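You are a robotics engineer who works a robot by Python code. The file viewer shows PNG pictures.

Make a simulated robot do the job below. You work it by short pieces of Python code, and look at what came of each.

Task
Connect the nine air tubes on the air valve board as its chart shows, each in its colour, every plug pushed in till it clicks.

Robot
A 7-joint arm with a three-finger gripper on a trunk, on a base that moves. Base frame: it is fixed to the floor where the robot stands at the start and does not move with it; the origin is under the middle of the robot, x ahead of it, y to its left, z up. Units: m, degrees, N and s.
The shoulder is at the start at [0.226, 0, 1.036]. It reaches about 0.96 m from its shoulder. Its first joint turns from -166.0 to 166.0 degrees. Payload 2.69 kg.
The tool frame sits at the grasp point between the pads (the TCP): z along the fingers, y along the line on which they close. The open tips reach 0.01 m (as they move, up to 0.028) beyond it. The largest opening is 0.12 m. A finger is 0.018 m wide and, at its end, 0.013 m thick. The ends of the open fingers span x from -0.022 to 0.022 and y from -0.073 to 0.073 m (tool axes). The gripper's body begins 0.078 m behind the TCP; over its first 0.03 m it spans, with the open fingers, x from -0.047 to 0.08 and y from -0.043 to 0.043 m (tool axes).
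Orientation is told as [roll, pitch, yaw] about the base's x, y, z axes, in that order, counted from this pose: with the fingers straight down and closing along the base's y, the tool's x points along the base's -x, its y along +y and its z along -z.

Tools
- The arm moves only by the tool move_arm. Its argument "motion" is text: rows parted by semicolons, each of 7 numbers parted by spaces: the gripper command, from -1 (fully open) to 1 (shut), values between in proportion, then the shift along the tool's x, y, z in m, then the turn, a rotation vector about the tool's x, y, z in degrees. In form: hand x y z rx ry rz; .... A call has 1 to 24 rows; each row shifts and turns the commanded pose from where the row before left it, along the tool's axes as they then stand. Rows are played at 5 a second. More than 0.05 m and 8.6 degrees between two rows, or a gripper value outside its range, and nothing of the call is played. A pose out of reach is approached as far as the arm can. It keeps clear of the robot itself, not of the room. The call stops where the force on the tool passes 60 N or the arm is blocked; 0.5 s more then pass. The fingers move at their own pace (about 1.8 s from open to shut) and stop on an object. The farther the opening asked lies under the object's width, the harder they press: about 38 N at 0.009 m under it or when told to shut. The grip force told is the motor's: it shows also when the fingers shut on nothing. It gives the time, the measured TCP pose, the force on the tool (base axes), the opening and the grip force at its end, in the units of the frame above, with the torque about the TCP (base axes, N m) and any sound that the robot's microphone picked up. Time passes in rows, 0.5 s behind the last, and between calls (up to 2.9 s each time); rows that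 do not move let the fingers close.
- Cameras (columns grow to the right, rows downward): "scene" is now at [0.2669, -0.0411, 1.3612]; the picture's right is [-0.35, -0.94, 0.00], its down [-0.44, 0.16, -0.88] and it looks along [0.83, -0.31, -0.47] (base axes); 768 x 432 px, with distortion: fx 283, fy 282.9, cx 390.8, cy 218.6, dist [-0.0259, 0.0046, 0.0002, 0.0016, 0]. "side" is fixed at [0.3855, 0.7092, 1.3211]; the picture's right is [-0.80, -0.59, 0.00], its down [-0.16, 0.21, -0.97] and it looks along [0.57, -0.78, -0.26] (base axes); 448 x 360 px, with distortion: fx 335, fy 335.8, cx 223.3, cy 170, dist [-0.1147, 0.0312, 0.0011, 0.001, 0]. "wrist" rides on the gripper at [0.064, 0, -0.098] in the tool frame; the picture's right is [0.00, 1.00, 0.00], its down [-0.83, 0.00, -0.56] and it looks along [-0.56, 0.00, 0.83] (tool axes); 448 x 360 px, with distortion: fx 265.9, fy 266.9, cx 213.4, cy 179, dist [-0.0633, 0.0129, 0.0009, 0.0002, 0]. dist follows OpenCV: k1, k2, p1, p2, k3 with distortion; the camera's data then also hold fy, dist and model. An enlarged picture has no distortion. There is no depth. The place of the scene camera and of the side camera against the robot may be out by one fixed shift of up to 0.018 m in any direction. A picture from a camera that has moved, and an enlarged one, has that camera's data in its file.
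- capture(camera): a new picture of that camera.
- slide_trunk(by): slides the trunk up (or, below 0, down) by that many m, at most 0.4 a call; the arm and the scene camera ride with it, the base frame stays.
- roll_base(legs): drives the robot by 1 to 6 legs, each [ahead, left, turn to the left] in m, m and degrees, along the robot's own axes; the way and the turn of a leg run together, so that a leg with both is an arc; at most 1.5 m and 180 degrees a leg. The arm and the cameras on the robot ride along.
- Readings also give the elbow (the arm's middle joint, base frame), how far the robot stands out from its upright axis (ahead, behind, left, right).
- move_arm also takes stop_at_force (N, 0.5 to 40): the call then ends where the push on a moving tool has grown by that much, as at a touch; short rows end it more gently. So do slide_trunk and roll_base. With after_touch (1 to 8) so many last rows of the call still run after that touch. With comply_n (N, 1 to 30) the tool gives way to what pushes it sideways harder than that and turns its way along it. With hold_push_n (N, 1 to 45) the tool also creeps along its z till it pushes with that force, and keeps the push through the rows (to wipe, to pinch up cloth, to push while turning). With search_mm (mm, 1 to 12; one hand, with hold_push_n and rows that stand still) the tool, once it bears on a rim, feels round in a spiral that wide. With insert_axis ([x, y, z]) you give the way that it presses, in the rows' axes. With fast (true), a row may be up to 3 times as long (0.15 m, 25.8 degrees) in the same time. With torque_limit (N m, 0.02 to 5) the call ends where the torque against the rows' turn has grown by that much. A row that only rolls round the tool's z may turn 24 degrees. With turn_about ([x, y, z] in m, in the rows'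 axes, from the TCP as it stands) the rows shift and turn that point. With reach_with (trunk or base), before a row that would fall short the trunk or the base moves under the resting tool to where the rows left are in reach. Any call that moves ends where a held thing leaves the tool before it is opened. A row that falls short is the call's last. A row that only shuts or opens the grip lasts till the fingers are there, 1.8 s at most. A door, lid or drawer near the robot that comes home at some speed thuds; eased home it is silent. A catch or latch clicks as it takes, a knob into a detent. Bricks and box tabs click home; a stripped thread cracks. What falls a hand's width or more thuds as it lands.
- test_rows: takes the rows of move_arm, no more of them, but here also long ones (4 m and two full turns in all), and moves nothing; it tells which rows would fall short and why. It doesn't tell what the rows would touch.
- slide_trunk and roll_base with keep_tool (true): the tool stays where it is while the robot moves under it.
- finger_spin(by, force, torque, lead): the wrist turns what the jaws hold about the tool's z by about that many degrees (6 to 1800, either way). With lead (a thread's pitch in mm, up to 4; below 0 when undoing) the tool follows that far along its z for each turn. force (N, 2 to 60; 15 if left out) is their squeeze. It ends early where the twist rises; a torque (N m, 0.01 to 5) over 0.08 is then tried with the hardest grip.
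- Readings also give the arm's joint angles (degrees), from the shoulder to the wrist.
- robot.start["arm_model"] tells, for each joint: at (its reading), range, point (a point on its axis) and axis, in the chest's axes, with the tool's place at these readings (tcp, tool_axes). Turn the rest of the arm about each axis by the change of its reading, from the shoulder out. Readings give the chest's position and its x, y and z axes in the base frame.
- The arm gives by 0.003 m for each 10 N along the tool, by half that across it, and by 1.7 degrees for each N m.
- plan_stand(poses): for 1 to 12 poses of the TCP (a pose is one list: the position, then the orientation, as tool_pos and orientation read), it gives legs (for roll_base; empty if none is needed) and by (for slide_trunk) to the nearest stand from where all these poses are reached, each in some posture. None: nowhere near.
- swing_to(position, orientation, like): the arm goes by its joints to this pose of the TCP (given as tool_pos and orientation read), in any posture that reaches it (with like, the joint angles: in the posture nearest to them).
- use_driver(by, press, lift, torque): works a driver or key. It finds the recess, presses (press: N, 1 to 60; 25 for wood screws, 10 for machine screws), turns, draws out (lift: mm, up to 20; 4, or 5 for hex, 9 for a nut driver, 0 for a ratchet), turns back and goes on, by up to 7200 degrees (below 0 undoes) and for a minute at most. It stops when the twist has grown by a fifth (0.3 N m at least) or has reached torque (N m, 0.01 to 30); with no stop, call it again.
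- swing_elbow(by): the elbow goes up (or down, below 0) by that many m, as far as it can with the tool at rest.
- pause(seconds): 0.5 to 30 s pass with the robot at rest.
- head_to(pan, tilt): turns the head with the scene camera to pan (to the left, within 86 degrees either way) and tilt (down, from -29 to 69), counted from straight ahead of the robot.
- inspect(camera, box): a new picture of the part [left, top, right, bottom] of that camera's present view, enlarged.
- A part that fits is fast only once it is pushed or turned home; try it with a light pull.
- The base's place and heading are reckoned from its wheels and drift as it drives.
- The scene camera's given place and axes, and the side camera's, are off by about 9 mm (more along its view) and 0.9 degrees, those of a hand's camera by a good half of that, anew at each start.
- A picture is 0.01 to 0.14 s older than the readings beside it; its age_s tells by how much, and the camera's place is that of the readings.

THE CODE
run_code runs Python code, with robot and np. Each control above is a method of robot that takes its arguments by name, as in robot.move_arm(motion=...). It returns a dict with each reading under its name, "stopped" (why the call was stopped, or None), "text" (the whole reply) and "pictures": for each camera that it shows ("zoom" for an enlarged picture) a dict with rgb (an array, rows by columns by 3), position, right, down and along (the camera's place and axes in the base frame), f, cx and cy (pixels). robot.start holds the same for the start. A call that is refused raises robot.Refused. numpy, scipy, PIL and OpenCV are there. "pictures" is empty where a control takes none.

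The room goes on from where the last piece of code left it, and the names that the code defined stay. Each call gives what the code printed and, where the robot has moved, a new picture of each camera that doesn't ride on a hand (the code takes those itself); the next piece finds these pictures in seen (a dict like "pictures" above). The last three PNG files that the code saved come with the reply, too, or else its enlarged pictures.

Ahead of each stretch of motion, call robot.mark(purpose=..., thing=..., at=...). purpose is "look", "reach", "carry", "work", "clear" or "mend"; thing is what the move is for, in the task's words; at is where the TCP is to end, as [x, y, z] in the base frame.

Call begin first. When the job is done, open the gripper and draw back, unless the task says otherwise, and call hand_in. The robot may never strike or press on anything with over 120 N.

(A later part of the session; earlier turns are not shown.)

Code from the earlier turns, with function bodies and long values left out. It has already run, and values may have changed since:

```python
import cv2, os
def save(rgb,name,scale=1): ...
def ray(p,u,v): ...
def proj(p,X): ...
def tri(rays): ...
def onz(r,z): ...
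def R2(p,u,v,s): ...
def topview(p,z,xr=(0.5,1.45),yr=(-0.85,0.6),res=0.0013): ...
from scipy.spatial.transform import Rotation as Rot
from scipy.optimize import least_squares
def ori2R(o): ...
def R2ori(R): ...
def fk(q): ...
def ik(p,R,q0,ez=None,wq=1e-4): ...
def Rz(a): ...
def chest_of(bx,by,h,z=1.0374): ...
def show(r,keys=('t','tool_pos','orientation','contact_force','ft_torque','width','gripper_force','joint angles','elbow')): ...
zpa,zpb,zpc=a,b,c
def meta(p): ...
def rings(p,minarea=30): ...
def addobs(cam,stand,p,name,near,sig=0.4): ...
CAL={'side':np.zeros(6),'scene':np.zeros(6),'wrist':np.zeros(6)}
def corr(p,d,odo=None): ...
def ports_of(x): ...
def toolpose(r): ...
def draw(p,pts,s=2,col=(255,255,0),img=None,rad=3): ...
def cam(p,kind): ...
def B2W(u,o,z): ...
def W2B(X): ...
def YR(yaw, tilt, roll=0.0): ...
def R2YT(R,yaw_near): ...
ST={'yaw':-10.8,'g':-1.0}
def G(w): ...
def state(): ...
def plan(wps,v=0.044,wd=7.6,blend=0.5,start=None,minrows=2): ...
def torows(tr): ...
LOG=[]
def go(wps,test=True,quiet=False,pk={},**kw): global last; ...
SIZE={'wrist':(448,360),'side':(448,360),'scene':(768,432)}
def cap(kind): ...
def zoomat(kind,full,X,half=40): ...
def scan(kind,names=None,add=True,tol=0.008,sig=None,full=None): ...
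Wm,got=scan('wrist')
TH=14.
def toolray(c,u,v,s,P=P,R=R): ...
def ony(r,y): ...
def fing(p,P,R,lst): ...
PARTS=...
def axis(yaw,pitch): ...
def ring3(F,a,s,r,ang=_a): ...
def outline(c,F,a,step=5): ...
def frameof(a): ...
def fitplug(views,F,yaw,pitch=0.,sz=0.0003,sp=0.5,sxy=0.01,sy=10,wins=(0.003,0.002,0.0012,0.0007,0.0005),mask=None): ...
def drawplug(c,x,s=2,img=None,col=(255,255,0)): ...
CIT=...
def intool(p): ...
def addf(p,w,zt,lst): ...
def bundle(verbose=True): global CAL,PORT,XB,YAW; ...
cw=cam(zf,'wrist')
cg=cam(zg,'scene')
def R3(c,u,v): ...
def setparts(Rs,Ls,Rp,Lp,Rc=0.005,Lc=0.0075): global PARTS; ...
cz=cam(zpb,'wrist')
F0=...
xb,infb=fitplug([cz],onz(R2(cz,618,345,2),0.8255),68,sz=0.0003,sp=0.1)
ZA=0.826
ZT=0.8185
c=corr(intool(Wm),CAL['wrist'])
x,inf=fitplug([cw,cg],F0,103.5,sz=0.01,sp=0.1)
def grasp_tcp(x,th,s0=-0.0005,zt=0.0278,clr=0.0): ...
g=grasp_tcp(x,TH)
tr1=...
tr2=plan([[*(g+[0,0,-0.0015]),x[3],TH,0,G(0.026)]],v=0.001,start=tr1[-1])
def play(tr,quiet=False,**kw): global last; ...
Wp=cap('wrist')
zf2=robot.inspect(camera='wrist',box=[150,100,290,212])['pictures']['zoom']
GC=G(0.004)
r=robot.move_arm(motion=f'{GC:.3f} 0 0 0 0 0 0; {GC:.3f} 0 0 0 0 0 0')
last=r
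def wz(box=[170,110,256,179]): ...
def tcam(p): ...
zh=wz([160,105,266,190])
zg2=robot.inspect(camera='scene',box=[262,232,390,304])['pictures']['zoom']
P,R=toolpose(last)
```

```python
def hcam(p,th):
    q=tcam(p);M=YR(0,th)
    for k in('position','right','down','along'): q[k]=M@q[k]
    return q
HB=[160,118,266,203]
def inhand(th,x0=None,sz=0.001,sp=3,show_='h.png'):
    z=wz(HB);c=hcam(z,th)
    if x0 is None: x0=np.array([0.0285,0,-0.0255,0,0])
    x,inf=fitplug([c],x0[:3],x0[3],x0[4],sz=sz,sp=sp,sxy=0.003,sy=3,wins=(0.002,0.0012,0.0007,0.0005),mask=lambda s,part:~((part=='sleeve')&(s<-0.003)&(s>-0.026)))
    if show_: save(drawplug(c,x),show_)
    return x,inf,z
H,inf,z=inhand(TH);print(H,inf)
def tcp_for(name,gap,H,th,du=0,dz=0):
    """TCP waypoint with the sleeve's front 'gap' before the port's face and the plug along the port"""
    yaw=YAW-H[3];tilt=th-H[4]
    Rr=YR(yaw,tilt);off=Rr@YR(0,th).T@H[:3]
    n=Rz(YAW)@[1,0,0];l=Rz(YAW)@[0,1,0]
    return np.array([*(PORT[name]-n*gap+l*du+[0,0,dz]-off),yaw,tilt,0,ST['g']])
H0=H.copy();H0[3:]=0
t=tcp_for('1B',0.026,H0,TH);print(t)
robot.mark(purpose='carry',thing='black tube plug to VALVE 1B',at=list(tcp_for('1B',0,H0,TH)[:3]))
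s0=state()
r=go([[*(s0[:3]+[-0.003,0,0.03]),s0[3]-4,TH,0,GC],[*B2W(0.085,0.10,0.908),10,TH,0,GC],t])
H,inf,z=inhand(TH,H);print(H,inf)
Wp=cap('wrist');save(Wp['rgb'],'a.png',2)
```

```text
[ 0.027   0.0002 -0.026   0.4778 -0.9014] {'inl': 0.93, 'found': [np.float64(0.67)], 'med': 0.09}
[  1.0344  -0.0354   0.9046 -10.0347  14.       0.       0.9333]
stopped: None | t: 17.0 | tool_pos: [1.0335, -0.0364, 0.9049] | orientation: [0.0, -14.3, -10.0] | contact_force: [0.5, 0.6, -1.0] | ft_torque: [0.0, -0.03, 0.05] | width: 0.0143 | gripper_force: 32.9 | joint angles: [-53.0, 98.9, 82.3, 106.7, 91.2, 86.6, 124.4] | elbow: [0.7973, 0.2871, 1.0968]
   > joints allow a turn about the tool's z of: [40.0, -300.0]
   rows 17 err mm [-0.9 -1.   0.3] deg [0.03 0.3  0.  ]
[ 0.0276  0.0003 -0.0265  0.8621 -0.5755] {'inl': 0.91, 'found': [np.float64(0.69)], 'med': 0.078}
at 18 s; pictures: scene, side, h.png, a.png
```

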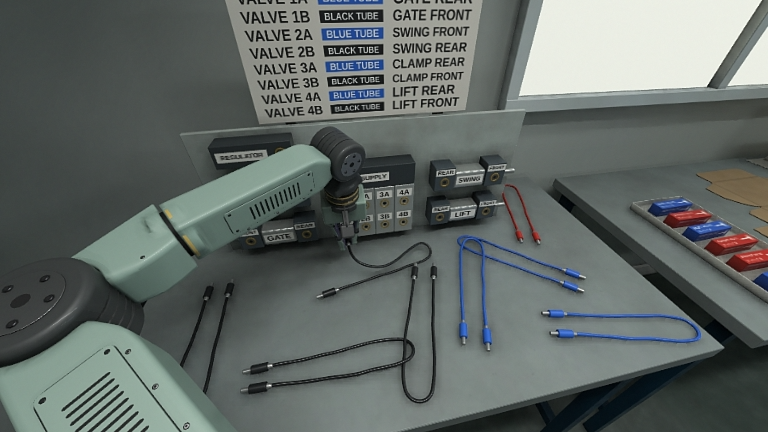

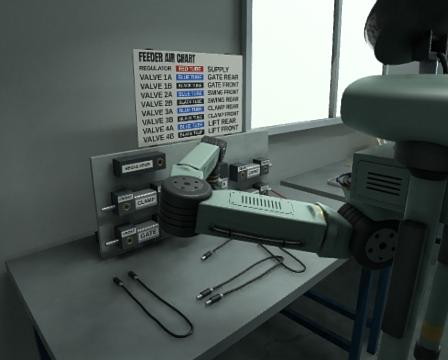

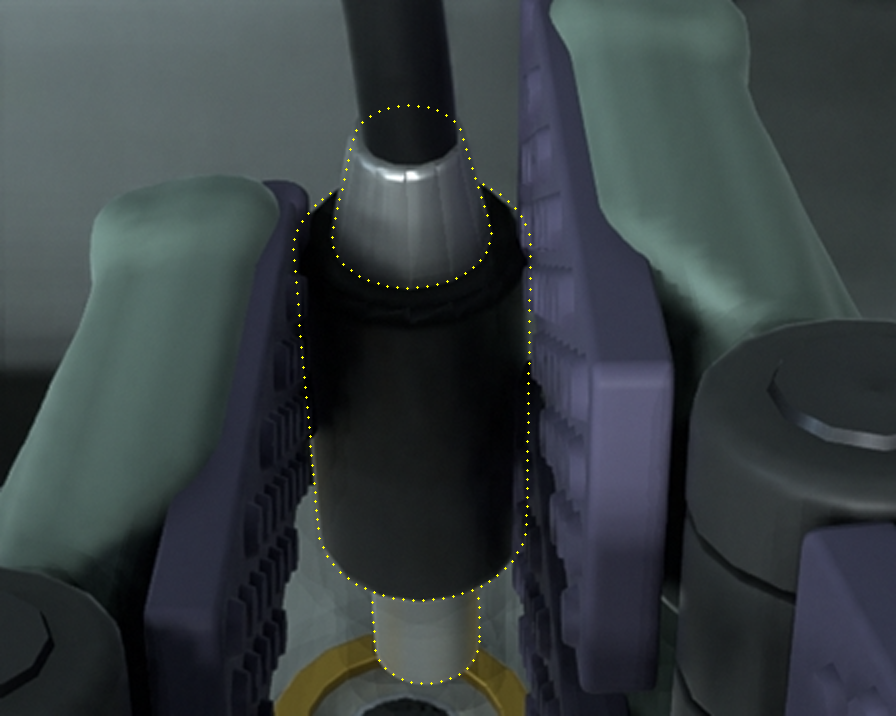

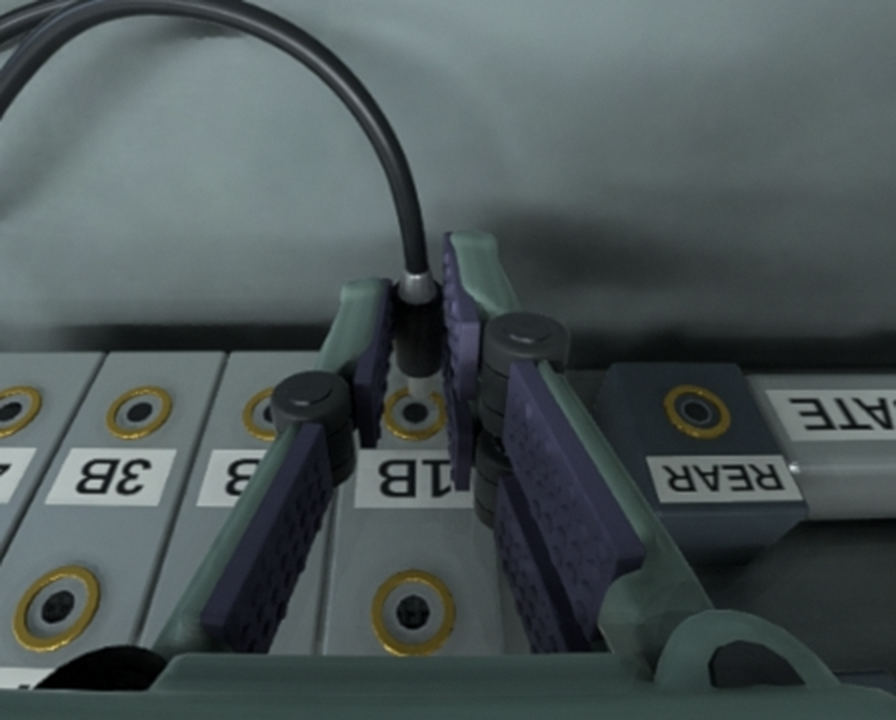

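```python
def locate(add=True,full=None):
    """true TCP pose (pos, R) against the board, from the rings that the hand camera sees"""
    full,got=scan('wrist',add=add,full=full,tol=0.005)
    c0=cam(full,'wrist');Rc=np.stack([c0['right'],c0['down'],c0['along']],1)
    def f(d):
        e=[]
        for n,(m,u,v,_,_) in got.items():
            q=cam(m,'wrist');Rr=Rot.from_rotvec(d[3:]).as_matrix()
            q['position']=q['position']+d[:3]
            for k in('right','down','along'): q[k]=Rr@q[k]
            dep=(PORT[n]-q['position'])@q['along']
            e+=list((proj(q,PORT[n])[0]-(u,v))/m['f']*dep/0.00015)
        return np.concatenate([e,d[:3]/0.0008,d[3:]/0.002])
    s=least_squares(f,np.zeros(6),loss='soft_l1',x_scale=1e-3);d=s.x
    ct=corr(intool(full),CAL['wrist']);Rt=np.stack([ct['right'],ct['down'],ct['along']],1)
    Rw=Rot.from_rotvec(d[3:]).as_matrix()@Rc@Rt.T
    Pw=c0['position']+d[:3]-Rw@ct['position']
    P,R=toolpose(last);CIT.append(R.T@(full['position']-P))
    print('  cam corr mm',np.round(d[:3]*1000,1),'deg',np.round(np.degrees(d[3:]),2),'res',round(float(np.sqrt(np.mean(s.fun[:-6]**2)))*0.15,2) if got else None,'| true-read TCP mm',np.round((Pw-P)*1000,1))
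    return Pw,Rw
def plug_vs_port(name,Pw,Rw,H,th):
    M=Rw@YR(0,th).T;F=Pw+M@H[:3];a=M@axis(H[3],H[4]);tip=F+a*0.014
    rel=lambda X:(W2B(X)-W2B(PORT[name]))*1000
    ab=Rz(YAW).T@a
    print(f'  {name}: front (u,o,z) mm',np.round(rel(F),1),'tip',np.round(rel(tip),1),'yaw,pitch off',np.round(np.degrees([np.arctan2(ab[1],ab[0]),np.arcsin(ab[2])]),1))
    return rel(F)/1000,rel(tip)/1000,np.degrees([np.arctan2(ab[1],ab[0]),np.arcsin(ab[2])])
CITM=np.mean(CIT[:5],0)
def intool(p):
    q=meta(p);q['position']=np.array([0.0639,-0.0011,-0.0964]);q['right']=np.array([0,1.,0]);a=np.radians(33.74)
    q['down']=np.array([-np.cos(a),0,-np.sin(a)]);q['along']=np.array([-np.sin(a),0,np.cos(a)]);return q
Pw,Rw=locate(full=Wp);plug_vs_port('1B',Pw,Rw,H,TH)
s=bundle()
H,inf,z=inhand(TH,H);print(H,inf)
Pw,Rw=locate(add=False,full=Wp);plug_vs_port('1B',Pw,Rw,H,TH)
z=wz([165,160,255,232]);c=cam(z,'wrist')
save(draw(c,[PORT['1B']]+list(ring3(PORT['1B'],axis(YAW,0),0,0.004)[::6])),'a.png')
```

```text
wrist {'GR': (np.float64(-3.2), np.float64(-0.0)), '1A': (np.float64(-1.7), np.float64(-1.0)), '3A': (np.float64(0.4), np.float64(-0.7)), '3B': (np.float64(-0.1), np.float64(0.4))} size [0.985 0.976 0.984 0.988]
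  cam corr mm [-2.   2.1  1.6] deg [ 0.07 -0.   -0.06] res 0.06 | true-read TCP mm [-1.   2.9  1.1]
  1B: front (u,o,z) mm [ 1.8 27.4  1.1] tip [ 2.1 13.4  1.1] yaw,pitch off [ 1.2 -0.1]
origin,yaw [  1.0744  -0.1166 -10.1238]
{'side': array([-0.0003,  0.0011, -0.0058,  0.004 , -0.0087,  0.0026]), 'scene': array([-0.0081,  0.007 ,  0.0079, -0.0025, -0.017 , -0.0142]), 'wrist': array([ 0.0034, -0.0013, -0.008 ,  0.0062, -0.0003,  0.0063])} [ 0.001  -0.0001  0.0104 -0.      0.     -0.0002]
view offs mm [-0.   0.2 -0.1  0.2 -0.4  0.2 -0.3  0.5  0.3  0.1 -0.2 -1. ]
GF 0.3000 0.8785; CF 0.3000 0.9835; REG 0.1819 1.0926; SUP 0.0646 1.0164; 1A 0.0720 0.9433
{'side': 0.35, 'scene': 0.41, 'wrist': 0.59} fingers [-0.1  1.4 -0.1 -1.7  0.   1.7  0.2 -1.8 -0.5  1.2 -0.  -0.6  0.1  0.4 -0.1 -1.  -0.2  0.4  0.1 -0.9  0.4  1.7  0.1 -0.3]
sd origin [0.0005 0.0006 0.1221] z 0.0008059417468692006 wrist [0.0003 0.0004 0.0006 0.0021 0.0018 0.0019]
[ 0.028   0.0001 -0.0267  0.6359 -0.4412] {'inl': 0.89, 'found': [np.float64(0.68)], 'med': 0.084}
wrist {'GR': (np.float64(-1.2), np.float64(0.0)), '1A': (np.float64(-0.6), np.float64(-0.4)), '3A': (np.float64(0.1), np.float64(-0.2)), '3B': (np.float64(-0.0), np.float64(0.1))} size [0.996 0.991 0.999 0.998]
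  cam corr mm [-0.8  0.7  0.6] deg [ 0.03 -0.01  0.  ] res 0.04 | true-read TCP mm [0.3 1.5 0.1]
  1B: front (u,o,z) mm [ 1.7 26.1  0.2] tip [ 2.  12.1  0.2] yaw,pitch off [1.2 0.1]
at 19 s; pictures: h.png, a.png
```

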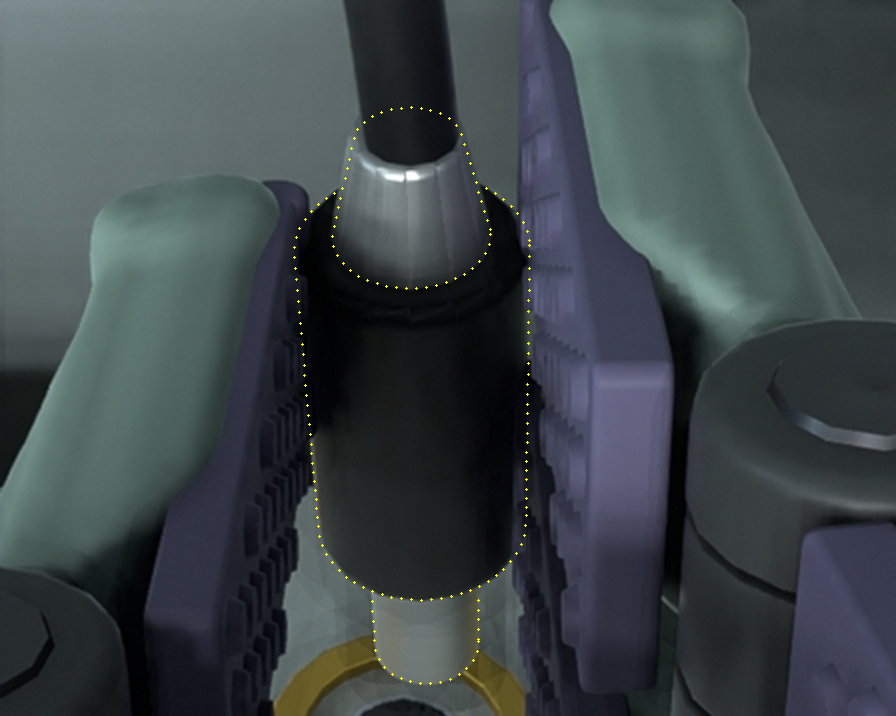

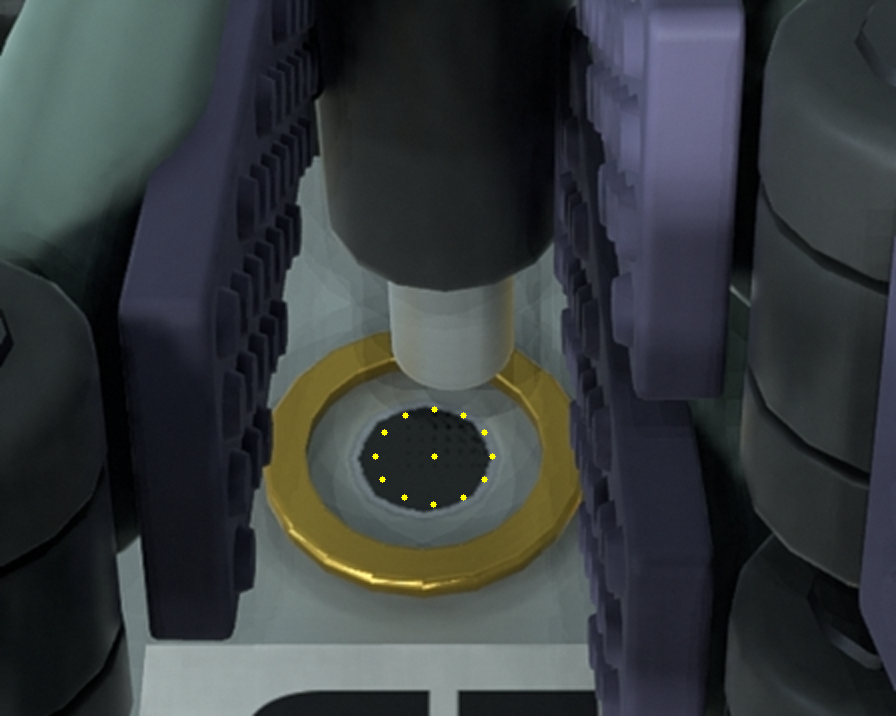

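```python
def ins_traj(name,Pw,Rw,H,th,end=-0.004,step=0.0025,dz=0.0):
    """rows are relative, so plan from the true pose"""
    y,t,r_=R2YT(Rw,ST['yaw']);s0=np.array([*Pw,y,t,r_,ST['g']])
    Hh=H.copy();Hh[4]=np.clip(Hh[4],-15,15) if abs(Hh[4])>1.5 else 0
    gap=(W2B(Pw+Rw@YR(0,th).T@H[:3])-W2B(PORT[name]))[1]
    tr=[s0]
    g1=0.017
    a=tcp_for(name,(gap+g1)/2,Hh,th,dz=dz);b=tcp_for(name,g1,Hh,th,dz=dz)
    a[3]+=360*round((y-a[3])/360);b[3]=a[3]
    tr+=[a,b]
    n=int(np.ceil((g1-end)/step))
    for gp in np.linspace(g1,end,n+1)[1:]:
        w_=tcp_for(name,gp,Hh,th,dz=dz);w_[3]=a[3];tr.append(w_)
    return np.array(tr)
robot.mark(purpose='work',thing='black tube plug into VALVE 1B',at=list(tcp_for('1B',0,H,TH)[:3]))
r=play(ins_traj('1B',Pw,Rw,H,TH),stop_at_force=12)
H2,inf,z=inhand(TH,H);print(H2,inf)
Pw,Rw=locate();plug_vs_port('1B',Pw,Rw,H,TH)
z=wz([165,150,255,222]);save(z['rgb'],'a.png',2)
```

```text
stopped: stopped in row 11: the force on the tool changed by as much as was asked; the commanded pose now lies on the row's line, as far along as the tool got | t: 21.5 | tool_pos: [1.0555, -0.0409, 0.9072] | orientation: [0.4, -13.9, -11.1] | contact_force: [-0.9, 1.7, 0.7] | ft_torque: [0.05, -0.06, 0.04] | width: 0.0143 | gripper_force: 32.9 | joint angles: [-50.3, 98.9, 83.1, 101.5, 90.9, 86.7, 128.1] | elbow: [0.8069, 0.2736, 1.0958]
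   > joints allow a turn about the tool's z of: [40.0, -300.0]
   > stopped in row 11: the force on the tool changed by as much as was asked; the commanded pose now lies on the row's line, as far along as the tool got
   rows 11 err mm [-8.   0.4  2.1] deg [-0.24 -0.1   0.39]
[ 0.028   0.0001 -0.0266  0.7138 -0.5082] {'inl': 0.81, 'found': [np.float64(0.66)], 'med': 0.132}
wrist {'GR': (np.float64(0.4), np.float64(1.0)), '1A': (np.float64(0.4), np.float64(1.0)), '3B': (np.float64(0.5), np.float64(1.0))} size [1.005 1.015 1.003]
  cam corr mm [-0.7 -0.2 -0.6] deg [-0.01  0.03 -0.02] res 0.03 | true-read TCP mm [-0.   0.9 -1.6]
  1B: front (u,o,z) mm [-0.   4.2  0.4] tip [-0.  -9.8  0.3] yaw,pitch off [-0.1 -0.6]
at 22 s; pictures: scene, side, h.png, a.png
```

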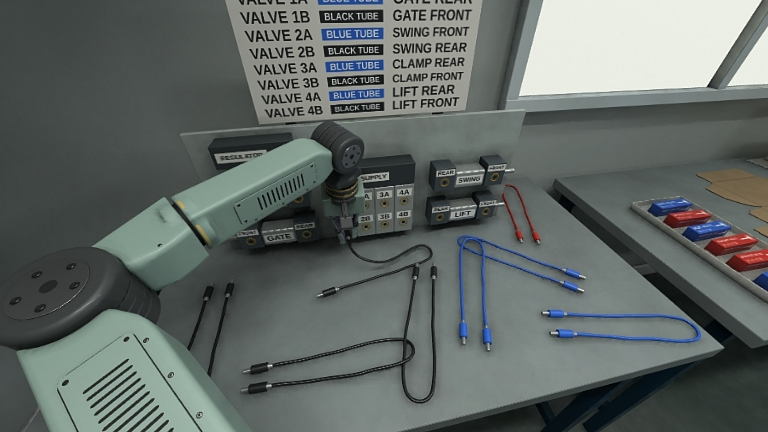

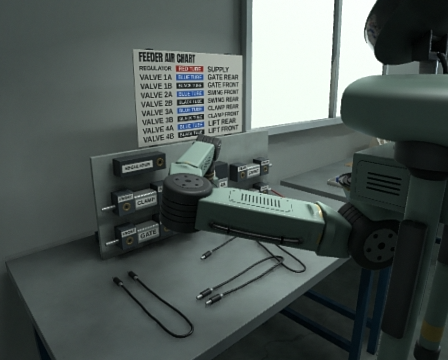

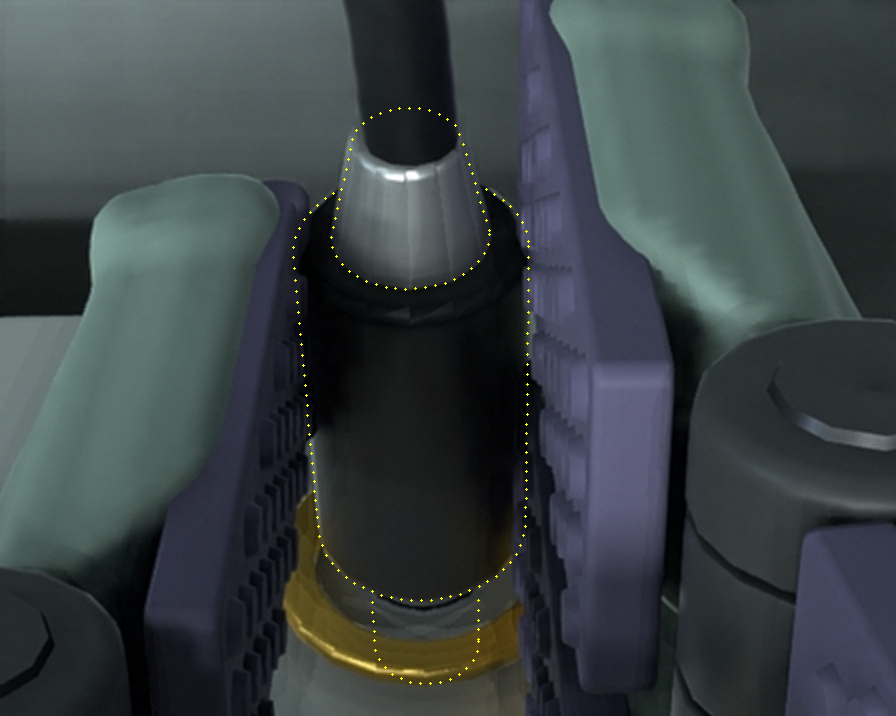

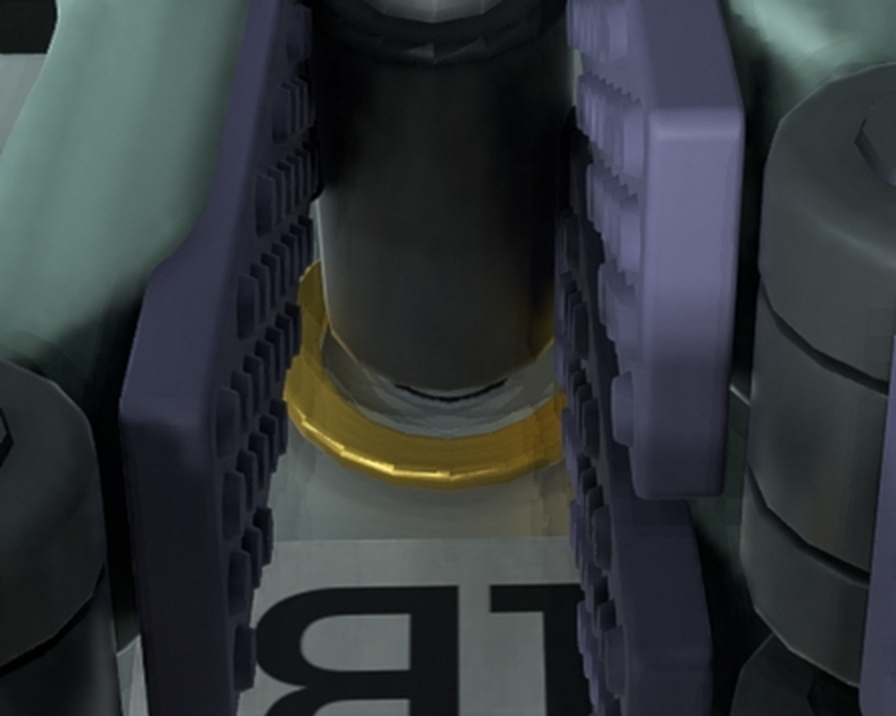

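```python
def along(d,n=1,hold=0,s0=None):
    s0=state() if s0 is None else s0;nv=Rz(YAW)@[1,0,0];tr=[s0]
    for i in range(n): w_=s0.copy();w_[:3]+=nv*d*(i+1)/n;tr.append(w_)
    return np.array(tr+[tr[-1]]*hold)
r=play(along(0.0085,4,2))
H2,inf,z=inhand(TH,H);print(H2,inf)
Pw,Rw=locate(add=False);plug_vs_port('1B',Pw,Rw,H,TH)
z=wz([165,150,255,222]);save(z['rgb'],'a.png',2)
```

```text
stopped: None | t: 22.8 | tool_pos: [1.0605, -0.0417, 0.9059] | orientation: [0.4, -12.9, -10.8] | contact_force: [-10.5, 5.7, -0.8] | ft_torque: [0.14, 0.26, 0.14] | width: 0.0143 | gripper_force: 33.2 | joint angles: [-49.2, 99.0, 83.3, 99.5, 90.2, 87.3, 128.9] | elbow: [0.8096, 0.2662, 1.0988]
   > mean force: [-10.82, 5.09, -0.17]
   > joints allow a turn about the tool's z of: [40.0, -300.0]
   > heard: snap
   rows 6 err mm [-3.4  0.7 -1.3] deg [ 0.29 -1.    0.  ]
[ 0.0282  0.0001 -0.0267  0.6741 -0.2212] {'inl': 0.84, 'found': [np.float64(0.63)], 'med': 0.104}
wrist {'GR': (np.float64(-0.7), np.float64(0.9)), '1A': (np.float64(-0.3), np.float64(0.9)), '2B': (np.float64(-0.3), np.float64(1.0)), '3B': (np.float64(0.1), np.float64(1.1))} size [0.999 1.011 1.005 1.002]
  cam corr mm [-0.9  0.6 -0.3] deg [ 0.04  0.02 -0.05] res 0.06 | true-read TCP mm [-0.5  0.7  0.3]
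  1B: front (u,o,z) mm [-0.1 -0.1  0.6] tip [ -0.  -14.1   0.2] yaw,pitch off [ 0.1 -1.5]
at 23 s; pictures: scene, side, h.png, a.png
```

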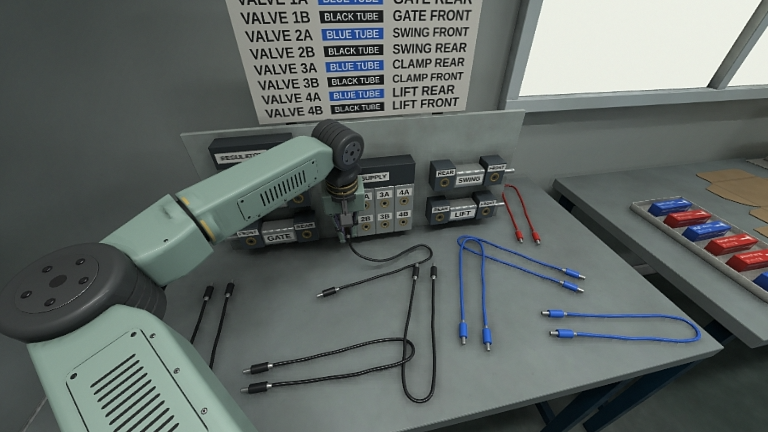

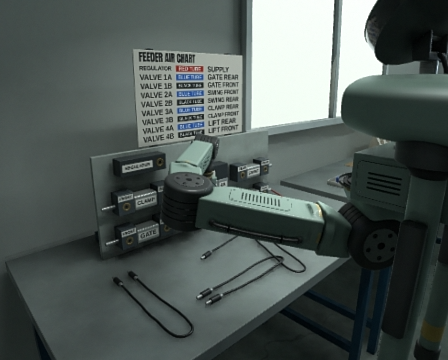

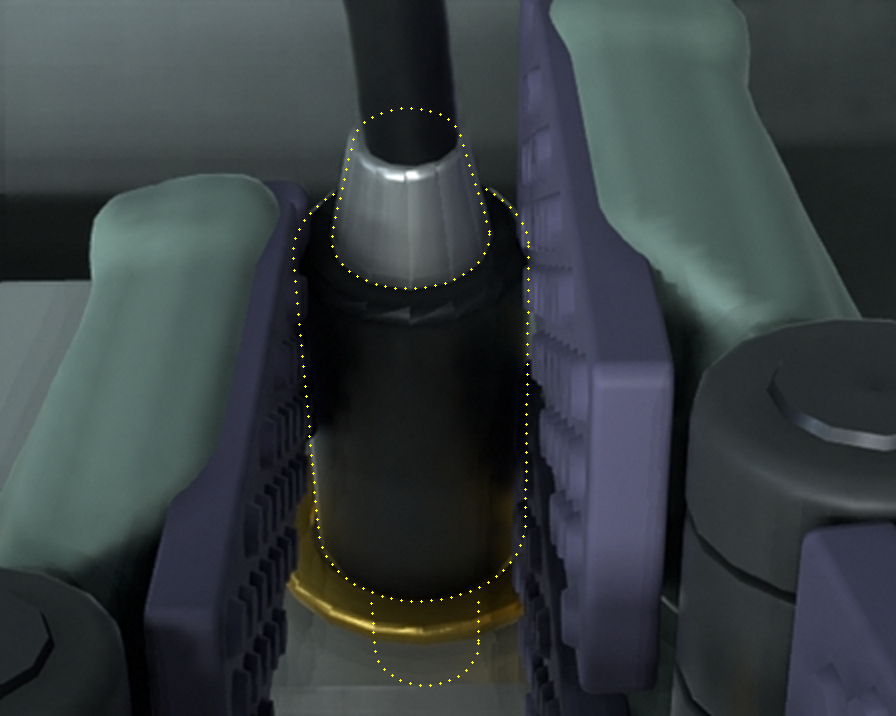

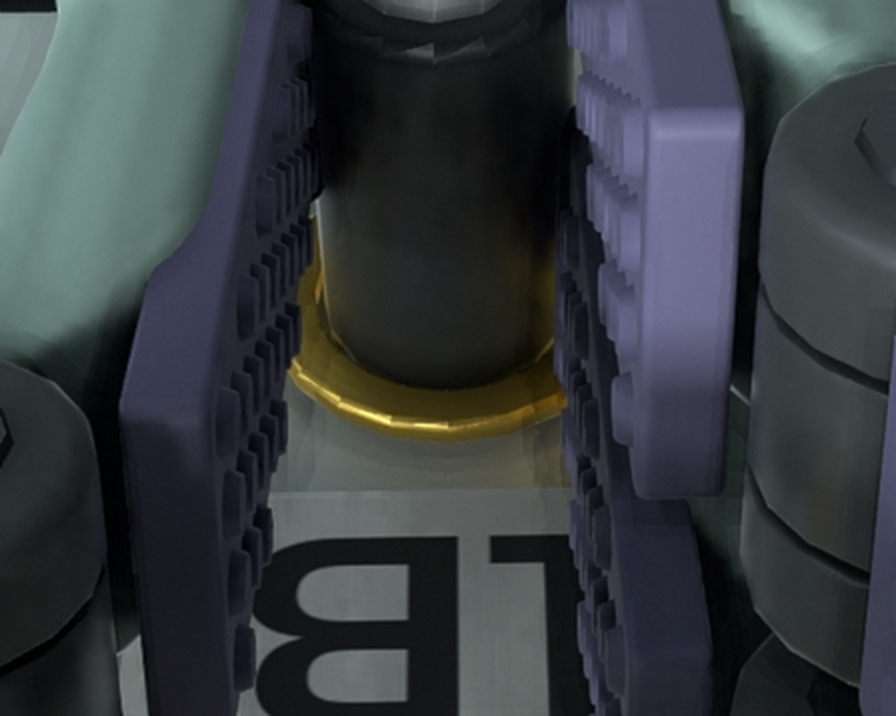

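```python
def meas():
    P,R=toolpose(last);y,t,r_=R2YT(R,ST['yaw']);return np.array([*P,y,t,r_,ST['g']])
CMD=LOG[-1][0].copy()
def state(): 
    s_=CMD.copy();s_[6]=ST['g'];return s_
def after(r,target,quiet=False,nrows=0):
    global last,CMD
    last=r;ST['yaw']=target[3];ST['g']=target[6]
    if r['stopped']:
        ST['yaw']=CMD[3] if abs(CMD[3]-target[3])<20 else target[3]
    m=meas();LOG.append((target.copy(),m,r))
    if r['stopped']: CMD=m.copy()
    elif np.linalg.norm(r['contact_force'])<3 and np.linalg.norm(m[:3]-target[:3])<0.004: CMD=0.5*(m+target)
    elif np.linalg.norm(r['contact_force'])<3: CMD=m.copy()
    else: CMD=target.copy()
    if not quiet:
        print('stopped:',r['stopped'],'| t',r['t'],'| pos',r['tool_pos'],'| F',r['contact_force'],'| w',r['width'],r['gripper_force'],'| q',r['joint angles'],'| elbow',r['elbow'])
        for ln in r['text'].split('\n'):
            if ln.split(':')[0] not in ('t','tool_pos','orientation','contact_force','ft_torque','width','gripper_force','joint angles','elbow','trunk travel left (down, up)','robot x, y, heading','stands out','chest position','chest axes','head pan, tilt',"joints allow a turn about the tool's z of"): print('   >',ln)
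        print('   rows',nrows,'err mm',np.round((m[:3]-target[:3])*1000,1),'deg',np.round(m[3:6]-target[3:6],2))
def play(tr,quiet=False,test=False,**kw):
    rows=torows(tr)
    if test:
        t=robot.test_rows(motion='; '.join(rows[:24]))['text']
        if 'every row is in reach' not in t: print('TEST:',t);raise RuntimeError('reach')
    for i in range(0,len(rows),24):
        ch=rows[i:i+24];r=robot.move_arm(motion='; '.join(ch),**kw);after(r,tr[i+len(ch)],quiet,len(ch))
        if r['stopped']: break
    return r
def go(wps,pk={},**kw): return play(plan(wps,**pk),test=True,**kw)
r=play(along(-0.0055,2,2))
Pw,Rw=locate(add=False);plug_vs_port('1B',Pw,Rw,H,TH)
```

```text
stopped: None | t 23.7 | pos [1.0601, -0.0416, 0.9054] | F [3.1, 1.8, -2.1] | w 0.0143 32.5 | q [-49.8, 99.0, 83.2, 100.6, 90.8, 86.7, 128.4] | elbow [0.8103, 0.2678, 1.0956]
   > mean force: [2.16, 1.33, -1.9]
   rows 4 err mm [ 1.6 -0.2 -1.8] deg [ 0.1 -0.2  0. ]
wrist {'GR': (np.float64(0.7), np.float64(-0.1)), '1A': (np.float64(0.6), np.float64(0.0)), '2B': (np.float64(0.5), np.float64(-0.0)), '3B': (np.float64(0.8), np.float64(0.1))} size [1.005 1.011 1.007 1.002]
  cam corr mm [-0.1 -0.4 -0. ] deg [-0.01 -0.   -0.1 ] res 0.06 | true-read TCP mm [-0.5  0.8  0.3]
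  1B: front (u,o,z) mm [-0.  -0.   0.5] tip [  0.  -14.    0.3] yaw,pitch off [ 0.1 -0.7]
at 24 s; pictures: scene, side, 152_zoom.png, 153_zoom.png, 154_zoom.png
```

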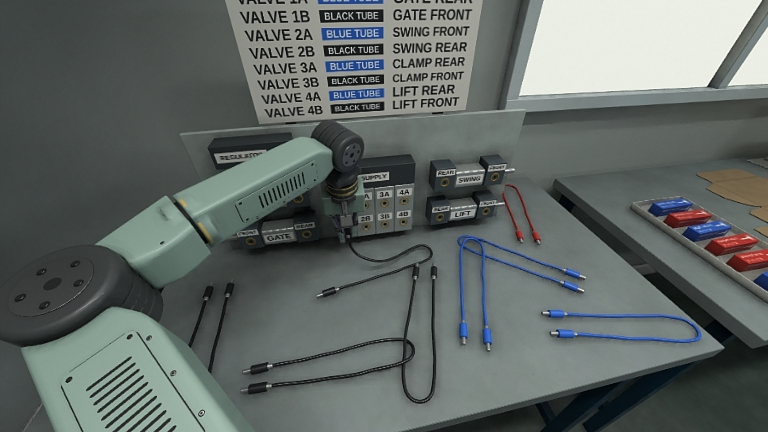

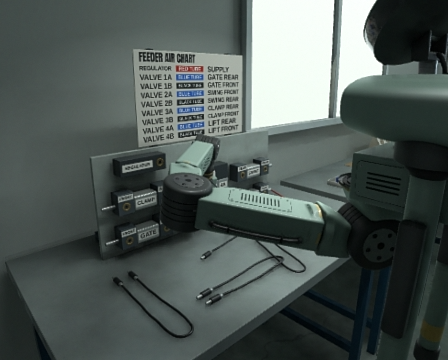

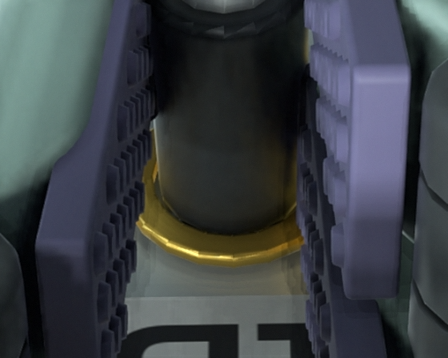

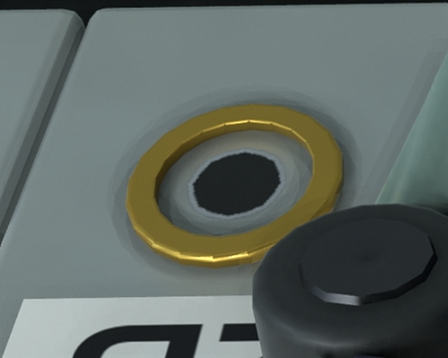

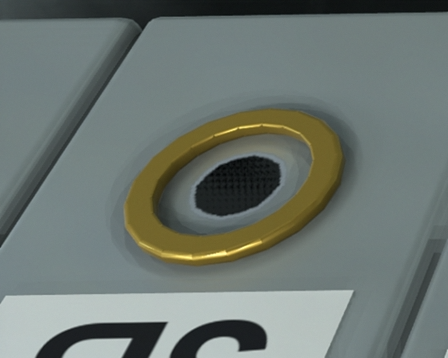

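```python
def guess(p,kind,tip,tail,s=1,z=None):
    c=cam(p,kind);z=ZA if z is None else z
    A=onz(R2(c,*tip,s),z);B=onz(R2(c,*tail,s),z);d=(A-B)/np.linalg.norm(A-B)
    return np.array([*((A+B)/2+d*0.0108),np.degrees(np.arctan2(d[1],d[0])),0.])
def refine(x,kinds=('scene',),sz=0.0004,sp=0.5,out='p.png',wins=(0.004,0.003,0.002,0.0012,0.0007),sy=10):
    vs=[]
    for k in kinds:
        full=cap(k);c=cam(full,k);M=x[:3]-axis(*x[3:])*0.011
        dep=(M-c['position'])@c['along']
        vs.append(cam(zoomat(k,full,M,half=max(SIZE[k][0]/12,0.05/dep*c['f'])),k))
    y,inf=fitplug(vs,x[:3],x[3],x[4],sz=sz,sp=sp,wins=wins,sy=sy)
    ims=[]
    for v in vs:
        s=max(1,int(round(9000/(v['f']/((y[:3]-v['position'])@v['along']))*0.8)));im=drawplug(v,y,s=s)
        u,w_=(proj(v,y[:3]-axis(*y[3:])*0.011)[0]+.5)*s;pad=np.pad(im,((250,250),(300,300),(0,0)))
        ims.append(pad[int(np.clip(w_,0,im.shape[0])):,int(np.clip(u,0,im.shape[1])):][:500,:600])
    if out: save(np.hstack(ims),out)
    print('  plug',y,'board(u,o)',W2B(y[:3])[:2],inf,'moved mm',np.round((y-x)[:3]*1000,1))
    return y
x=guess(seen['scene'],'scene',(316.5,297.5),(338,289))
x=refine(x,out='p0.png')
def unwrap(yaw,lo=-45): return (yaw-lo)%360+lo
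def pregrasp(x,th,h=0.03,w=0.028):
    g=grasp_tcp(x,th);return [*(g+[0,0,h]),unwrap(x[3]),th,0,G(w)]
def release(w=0.027):
    s0=state();a=s0.copy();a[6]=G(w);return np.array([s0,a])
OPEN=G(0.028)
robot.mark(purpose='clear',thing='black tube plug in VALVE 1B',at=list(state()[:3]+[-0.01,0,0.03]))
s0=state();up=s0.copy();up[:3]+=Rz(YAW)@[-0.014,0,0.032];up[6]=OPEN
tr=release(0.028);r=play(np.vstack([tr,plan([up],start=tr[-1],v=0.025)[1:]]))
robot.mark(purpose='reach',thing='black tube, second plug',at=list(grasp_tcp(x,TH)))
pg=pregrasp(x,TH)
r=go([[*B2W(0.10,0.14,0.935),35,TH,0,OPEN],pg])
x=refine(x,('wrist',),wins=(0.003,0.002,0.0012,0.0007,0.0005))
```

```text
plug [ 0.954   0.0478  0.826  95.4087 -0.057 ] board(u,o) [0.1406 0.1475] {'inl': 0.62, 'found': [np.float64(0.94)], 'med': 0.233} moved mm [ 0.7 -1.  -0. ]
stopped: None | t 26.4 | pos [1.0466, -0.0385, 0.9362] | F [-0.2, 0.2, -0.6] | w 0.0284 0.0 | q [-51.3, 101.3, 80.1, 102.2, 87.8, 88.9, 128.3] | elbow [0.7995, 0.275, 1.1104]
   rows 3 err mm [ 1.9  0.5 -3. ] deg [-0.3 -0.2  0. ]
stopped: None | t 30.0 | pos [0.9556, 0.0183, 0.8789] | F [-0.2, -0.2, 0.0] | w 0.0284 0.0 | q [-52.9, 106.5, 91.0, 110.0, 78.8, 96.8, 17.5] | elbow [0.7891, 0.2784, 1.1387]
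   rows 16 err mm [-1.1 -1.  -1.9] deg [ 0.14 -0.1   0.19]
  plug [ 0.9561  0.0481  0.826  93.1348 -0.0193] board(u,o) [0.1413 0.1455] {'inl': 0.91, 'found': [np.float64(0.94)], 'med': 0.074} moved mm [ 2.1  0.3 -0. ]
at 30 s; pictures: scene, side, p0.png, p.png
```

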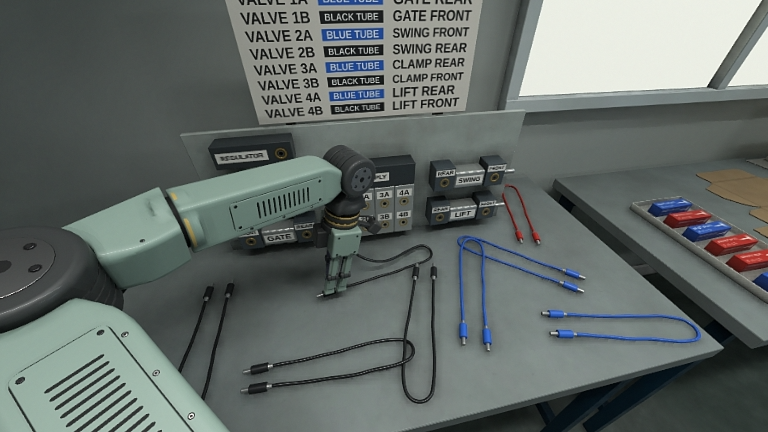

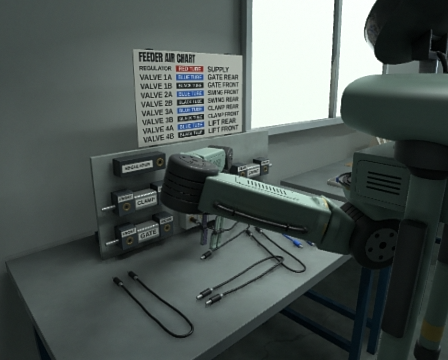

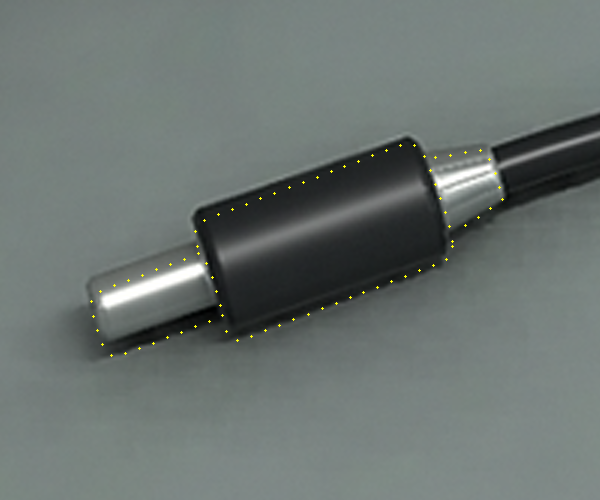

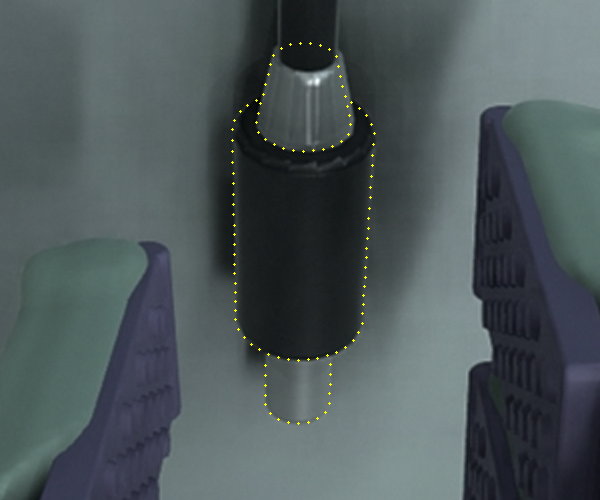

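```python
def camtcp():
    full=cap('wrist');c0=cam(full,'wrist');Rc=np.stack([c0['right'],c0['down'],c0['along']],1)
    ct=corr(intool(full),CAL['wrist']);Rt=np.stack([ct['right'],ct['down'],ct['along']],1)
    Rw=Rc@Rt.T;Pw=c0['position']-Rw@ct['position'];y,t,r_=R2YT(Rw,ST['yaw'])
    return np.array([*Pw,y,t,r_,ST['g']])
FW,DN=0.0283,0.0252   # plug's front ahead of / below the TCP at TH
def grasp(x,thing,mark=True,fw=None,dn=None,w=0.026):
    s0=camtcp();print('  cam-implied minus cmd mm',np.round((s0-state())[:3]*1000,1))
    yaw=x[3]+360*round((s0[3]-x[3])/360)
    M=Rz(yaw)@Rot.from_euler('y',-x[4],degrees=True).as_matrix()
    g=x[:3]+M@np.array([-(fw or FW),0,(dn or DN)]);th=TH+x[4]
    if mark: robot.mark(purpose='reach',thing=thing,at=list(g))
    tr=plan([[*(g+[0,0,0.012]),yaw,th,0,G(w)],[*g,yaw,th,0,G(w)]],start=s0,v=0.012,wd=5)
    tr[:,6]=np.where(np.arange(len(tr))>0,ST['g'] if abs(ST['g']-G(w))<0.05 else G(w),ST['g'])
    cl=tr[-1].copy();cl[6]=GC
    tr=np.vstack([tr,tr[-1],cl])
    r=play(tr)
    Hn,inf,z=inhand(TH,np.array([fw or FW,0,-(dn or DN),0,0]));print('  in hand',Hn,inf)
    return Hn
x=refine(x,('wrist',),sz=0.001,wins=(0.0012,0.0007,0.0005),out=None)
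H=grasp(x,'black tube, second plug')
```

```text
plug [ 0.9561  0.0484  0.8257 93.127   0.0563] board(u,o) [0.1416 0.1455] {'inl': 0.93, 'found': [np.float64(0.88)], 'med': 0.081} moved mm [ 0.   0.3 -0.3]
  cam-implied minus cmd mm [-0.5 -0.5  0.4]
stopped: None | t 31.9 | pos [0.9564, 0.018, 0.8522] | F [-3.8, -0.3, 6.0] | w 0.0145 34.2 | q [-52.6, 104.5, 93.7, 111.0, 82.0, 94.8, 19.7] | elbow [0.794, 0.2799, 1.1285]
   > mean force: [-2.34, 0.96, 6.38]
   rows 6 err mm [-1.2 -2.1  1.4] deg [-0.73 -0.16  0.39]
  in hand [ 0.0284 -0.0009 -0.0253 -2.0387 -0.2568] {'inl': 0.89, 'found': [np.float64(0.64)], 'med': 0.071}
at 32 s; pictures: scene, side, h.png
```

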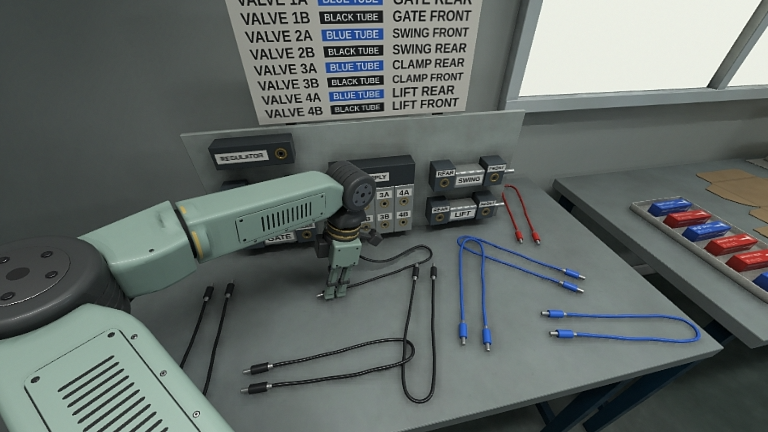

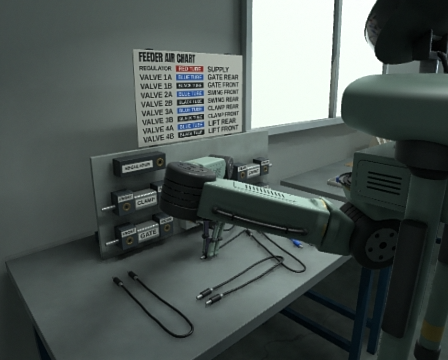

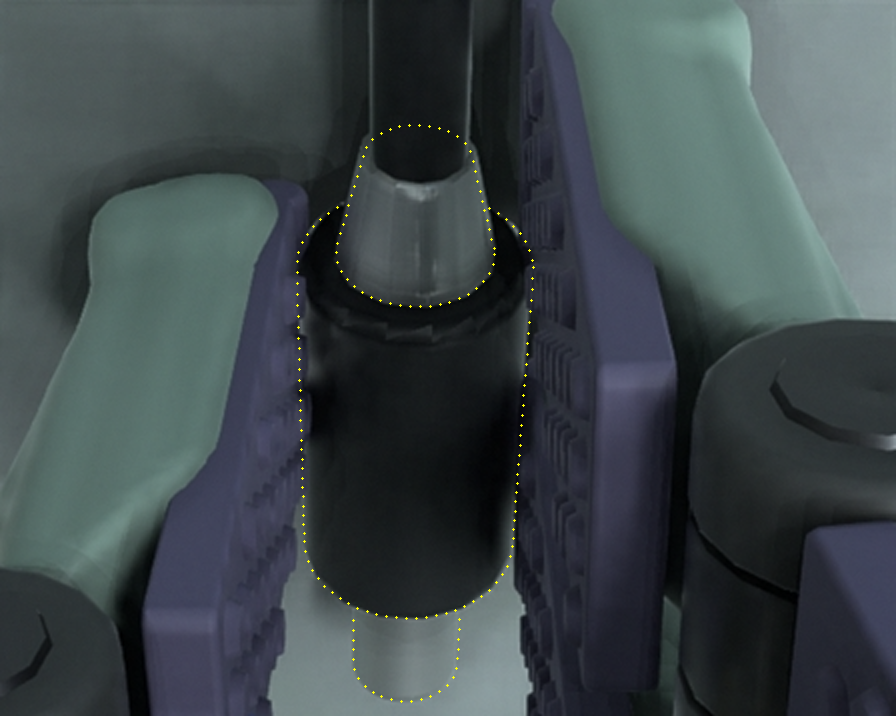

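```python
DN=0.026
def align(name,H):
    Hn,inf,z=inhand(TH,H);print('  in hand',Hn,inf)
    Pw,Rw=locate();o=plug_vs_port(name,Pw,Rw,Hn,TH)
    full=cap('wrist');z=wz([150,110,276,235]);c=cam(z,'wrist')
    ct=corr(intool(z),CAL['wrist']);c['position']=Pw+Rw@ct['position']
    for k in('right','down','along'): c[k]=Rw@ct[k]
    im=draw(c,list(ring3(PORT[name],axis(YAW,0),0,0.011)[::3]),rad=1,col=(255,0,0));im=drawplug(hcam(z,TH),Hn,img=im)
    save(np.hstack([cv2.resize(full['rgb'].astype(np.uint8),(int(448*im.shape[0]/360),im.shape[0]),interpolation=cv2.INTER_CUBIC),im[:,200:700]]),'h.png')
    return Hn,Pw,Rw
def pre(name,H,gap=0.026):
    Hh=H.copy();Hh[4]=Hh[4] if abs(Hh[4])>1.5 else 0
    return tcp_for(name,gap,Hh,TH)
robot.mark(purpose='carry',thing='black tube plug to GATE FRONT',at=list(pre('GF',H,0)[:3]))
s0=state()
r=go([[*(s0[:3]+[0,0.01,0.035]),s0[3]-4,TH,0,GC],[*B2W(0.28,0.11,0.908),10,TH,0,GC],pre('GF',H)])
H,Pw,Rw=align('GF',H)
```

```text
stopped: None | t 35.6 | pos [1.0756, 0.187, 0.9022] | F [-0.6, -0.3, -0.4] | w 0.0145 34.0 | q [-73.2, 97.3, 82.6, 96.7, 88.1, 83.8, 153.4] | elbow [0.7047, 0.3712, 1.0895]
   rows 16 err mm [ 2.  -1.2 -1.6] deg [-0.59  0.1   0.1 ]
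  in hand [ 0.0286 -0.0008 -0.0255 -1.7665 -0.0582] {'inl': 0.95, 'found': [np.float64(0.69)], 'med': 0.074}
wrist {'GR': (np.float64(-0.2), np.float64(2.1))} size [1.005]
  cam corr mm [-0.8  0.  -1.5] deg [ 0.04  0.06 -0.03] res 0.02 | true-read TCP mm [-0.5  1.   1. ]
  GF: front (u,o,z) mm [-0.1 24.2 -0.7] tip [-0.2 10.2 -0.7] yaw,pitch off [-0.1  0. ]
at 36 s; pictures: scene, side, h.png
```

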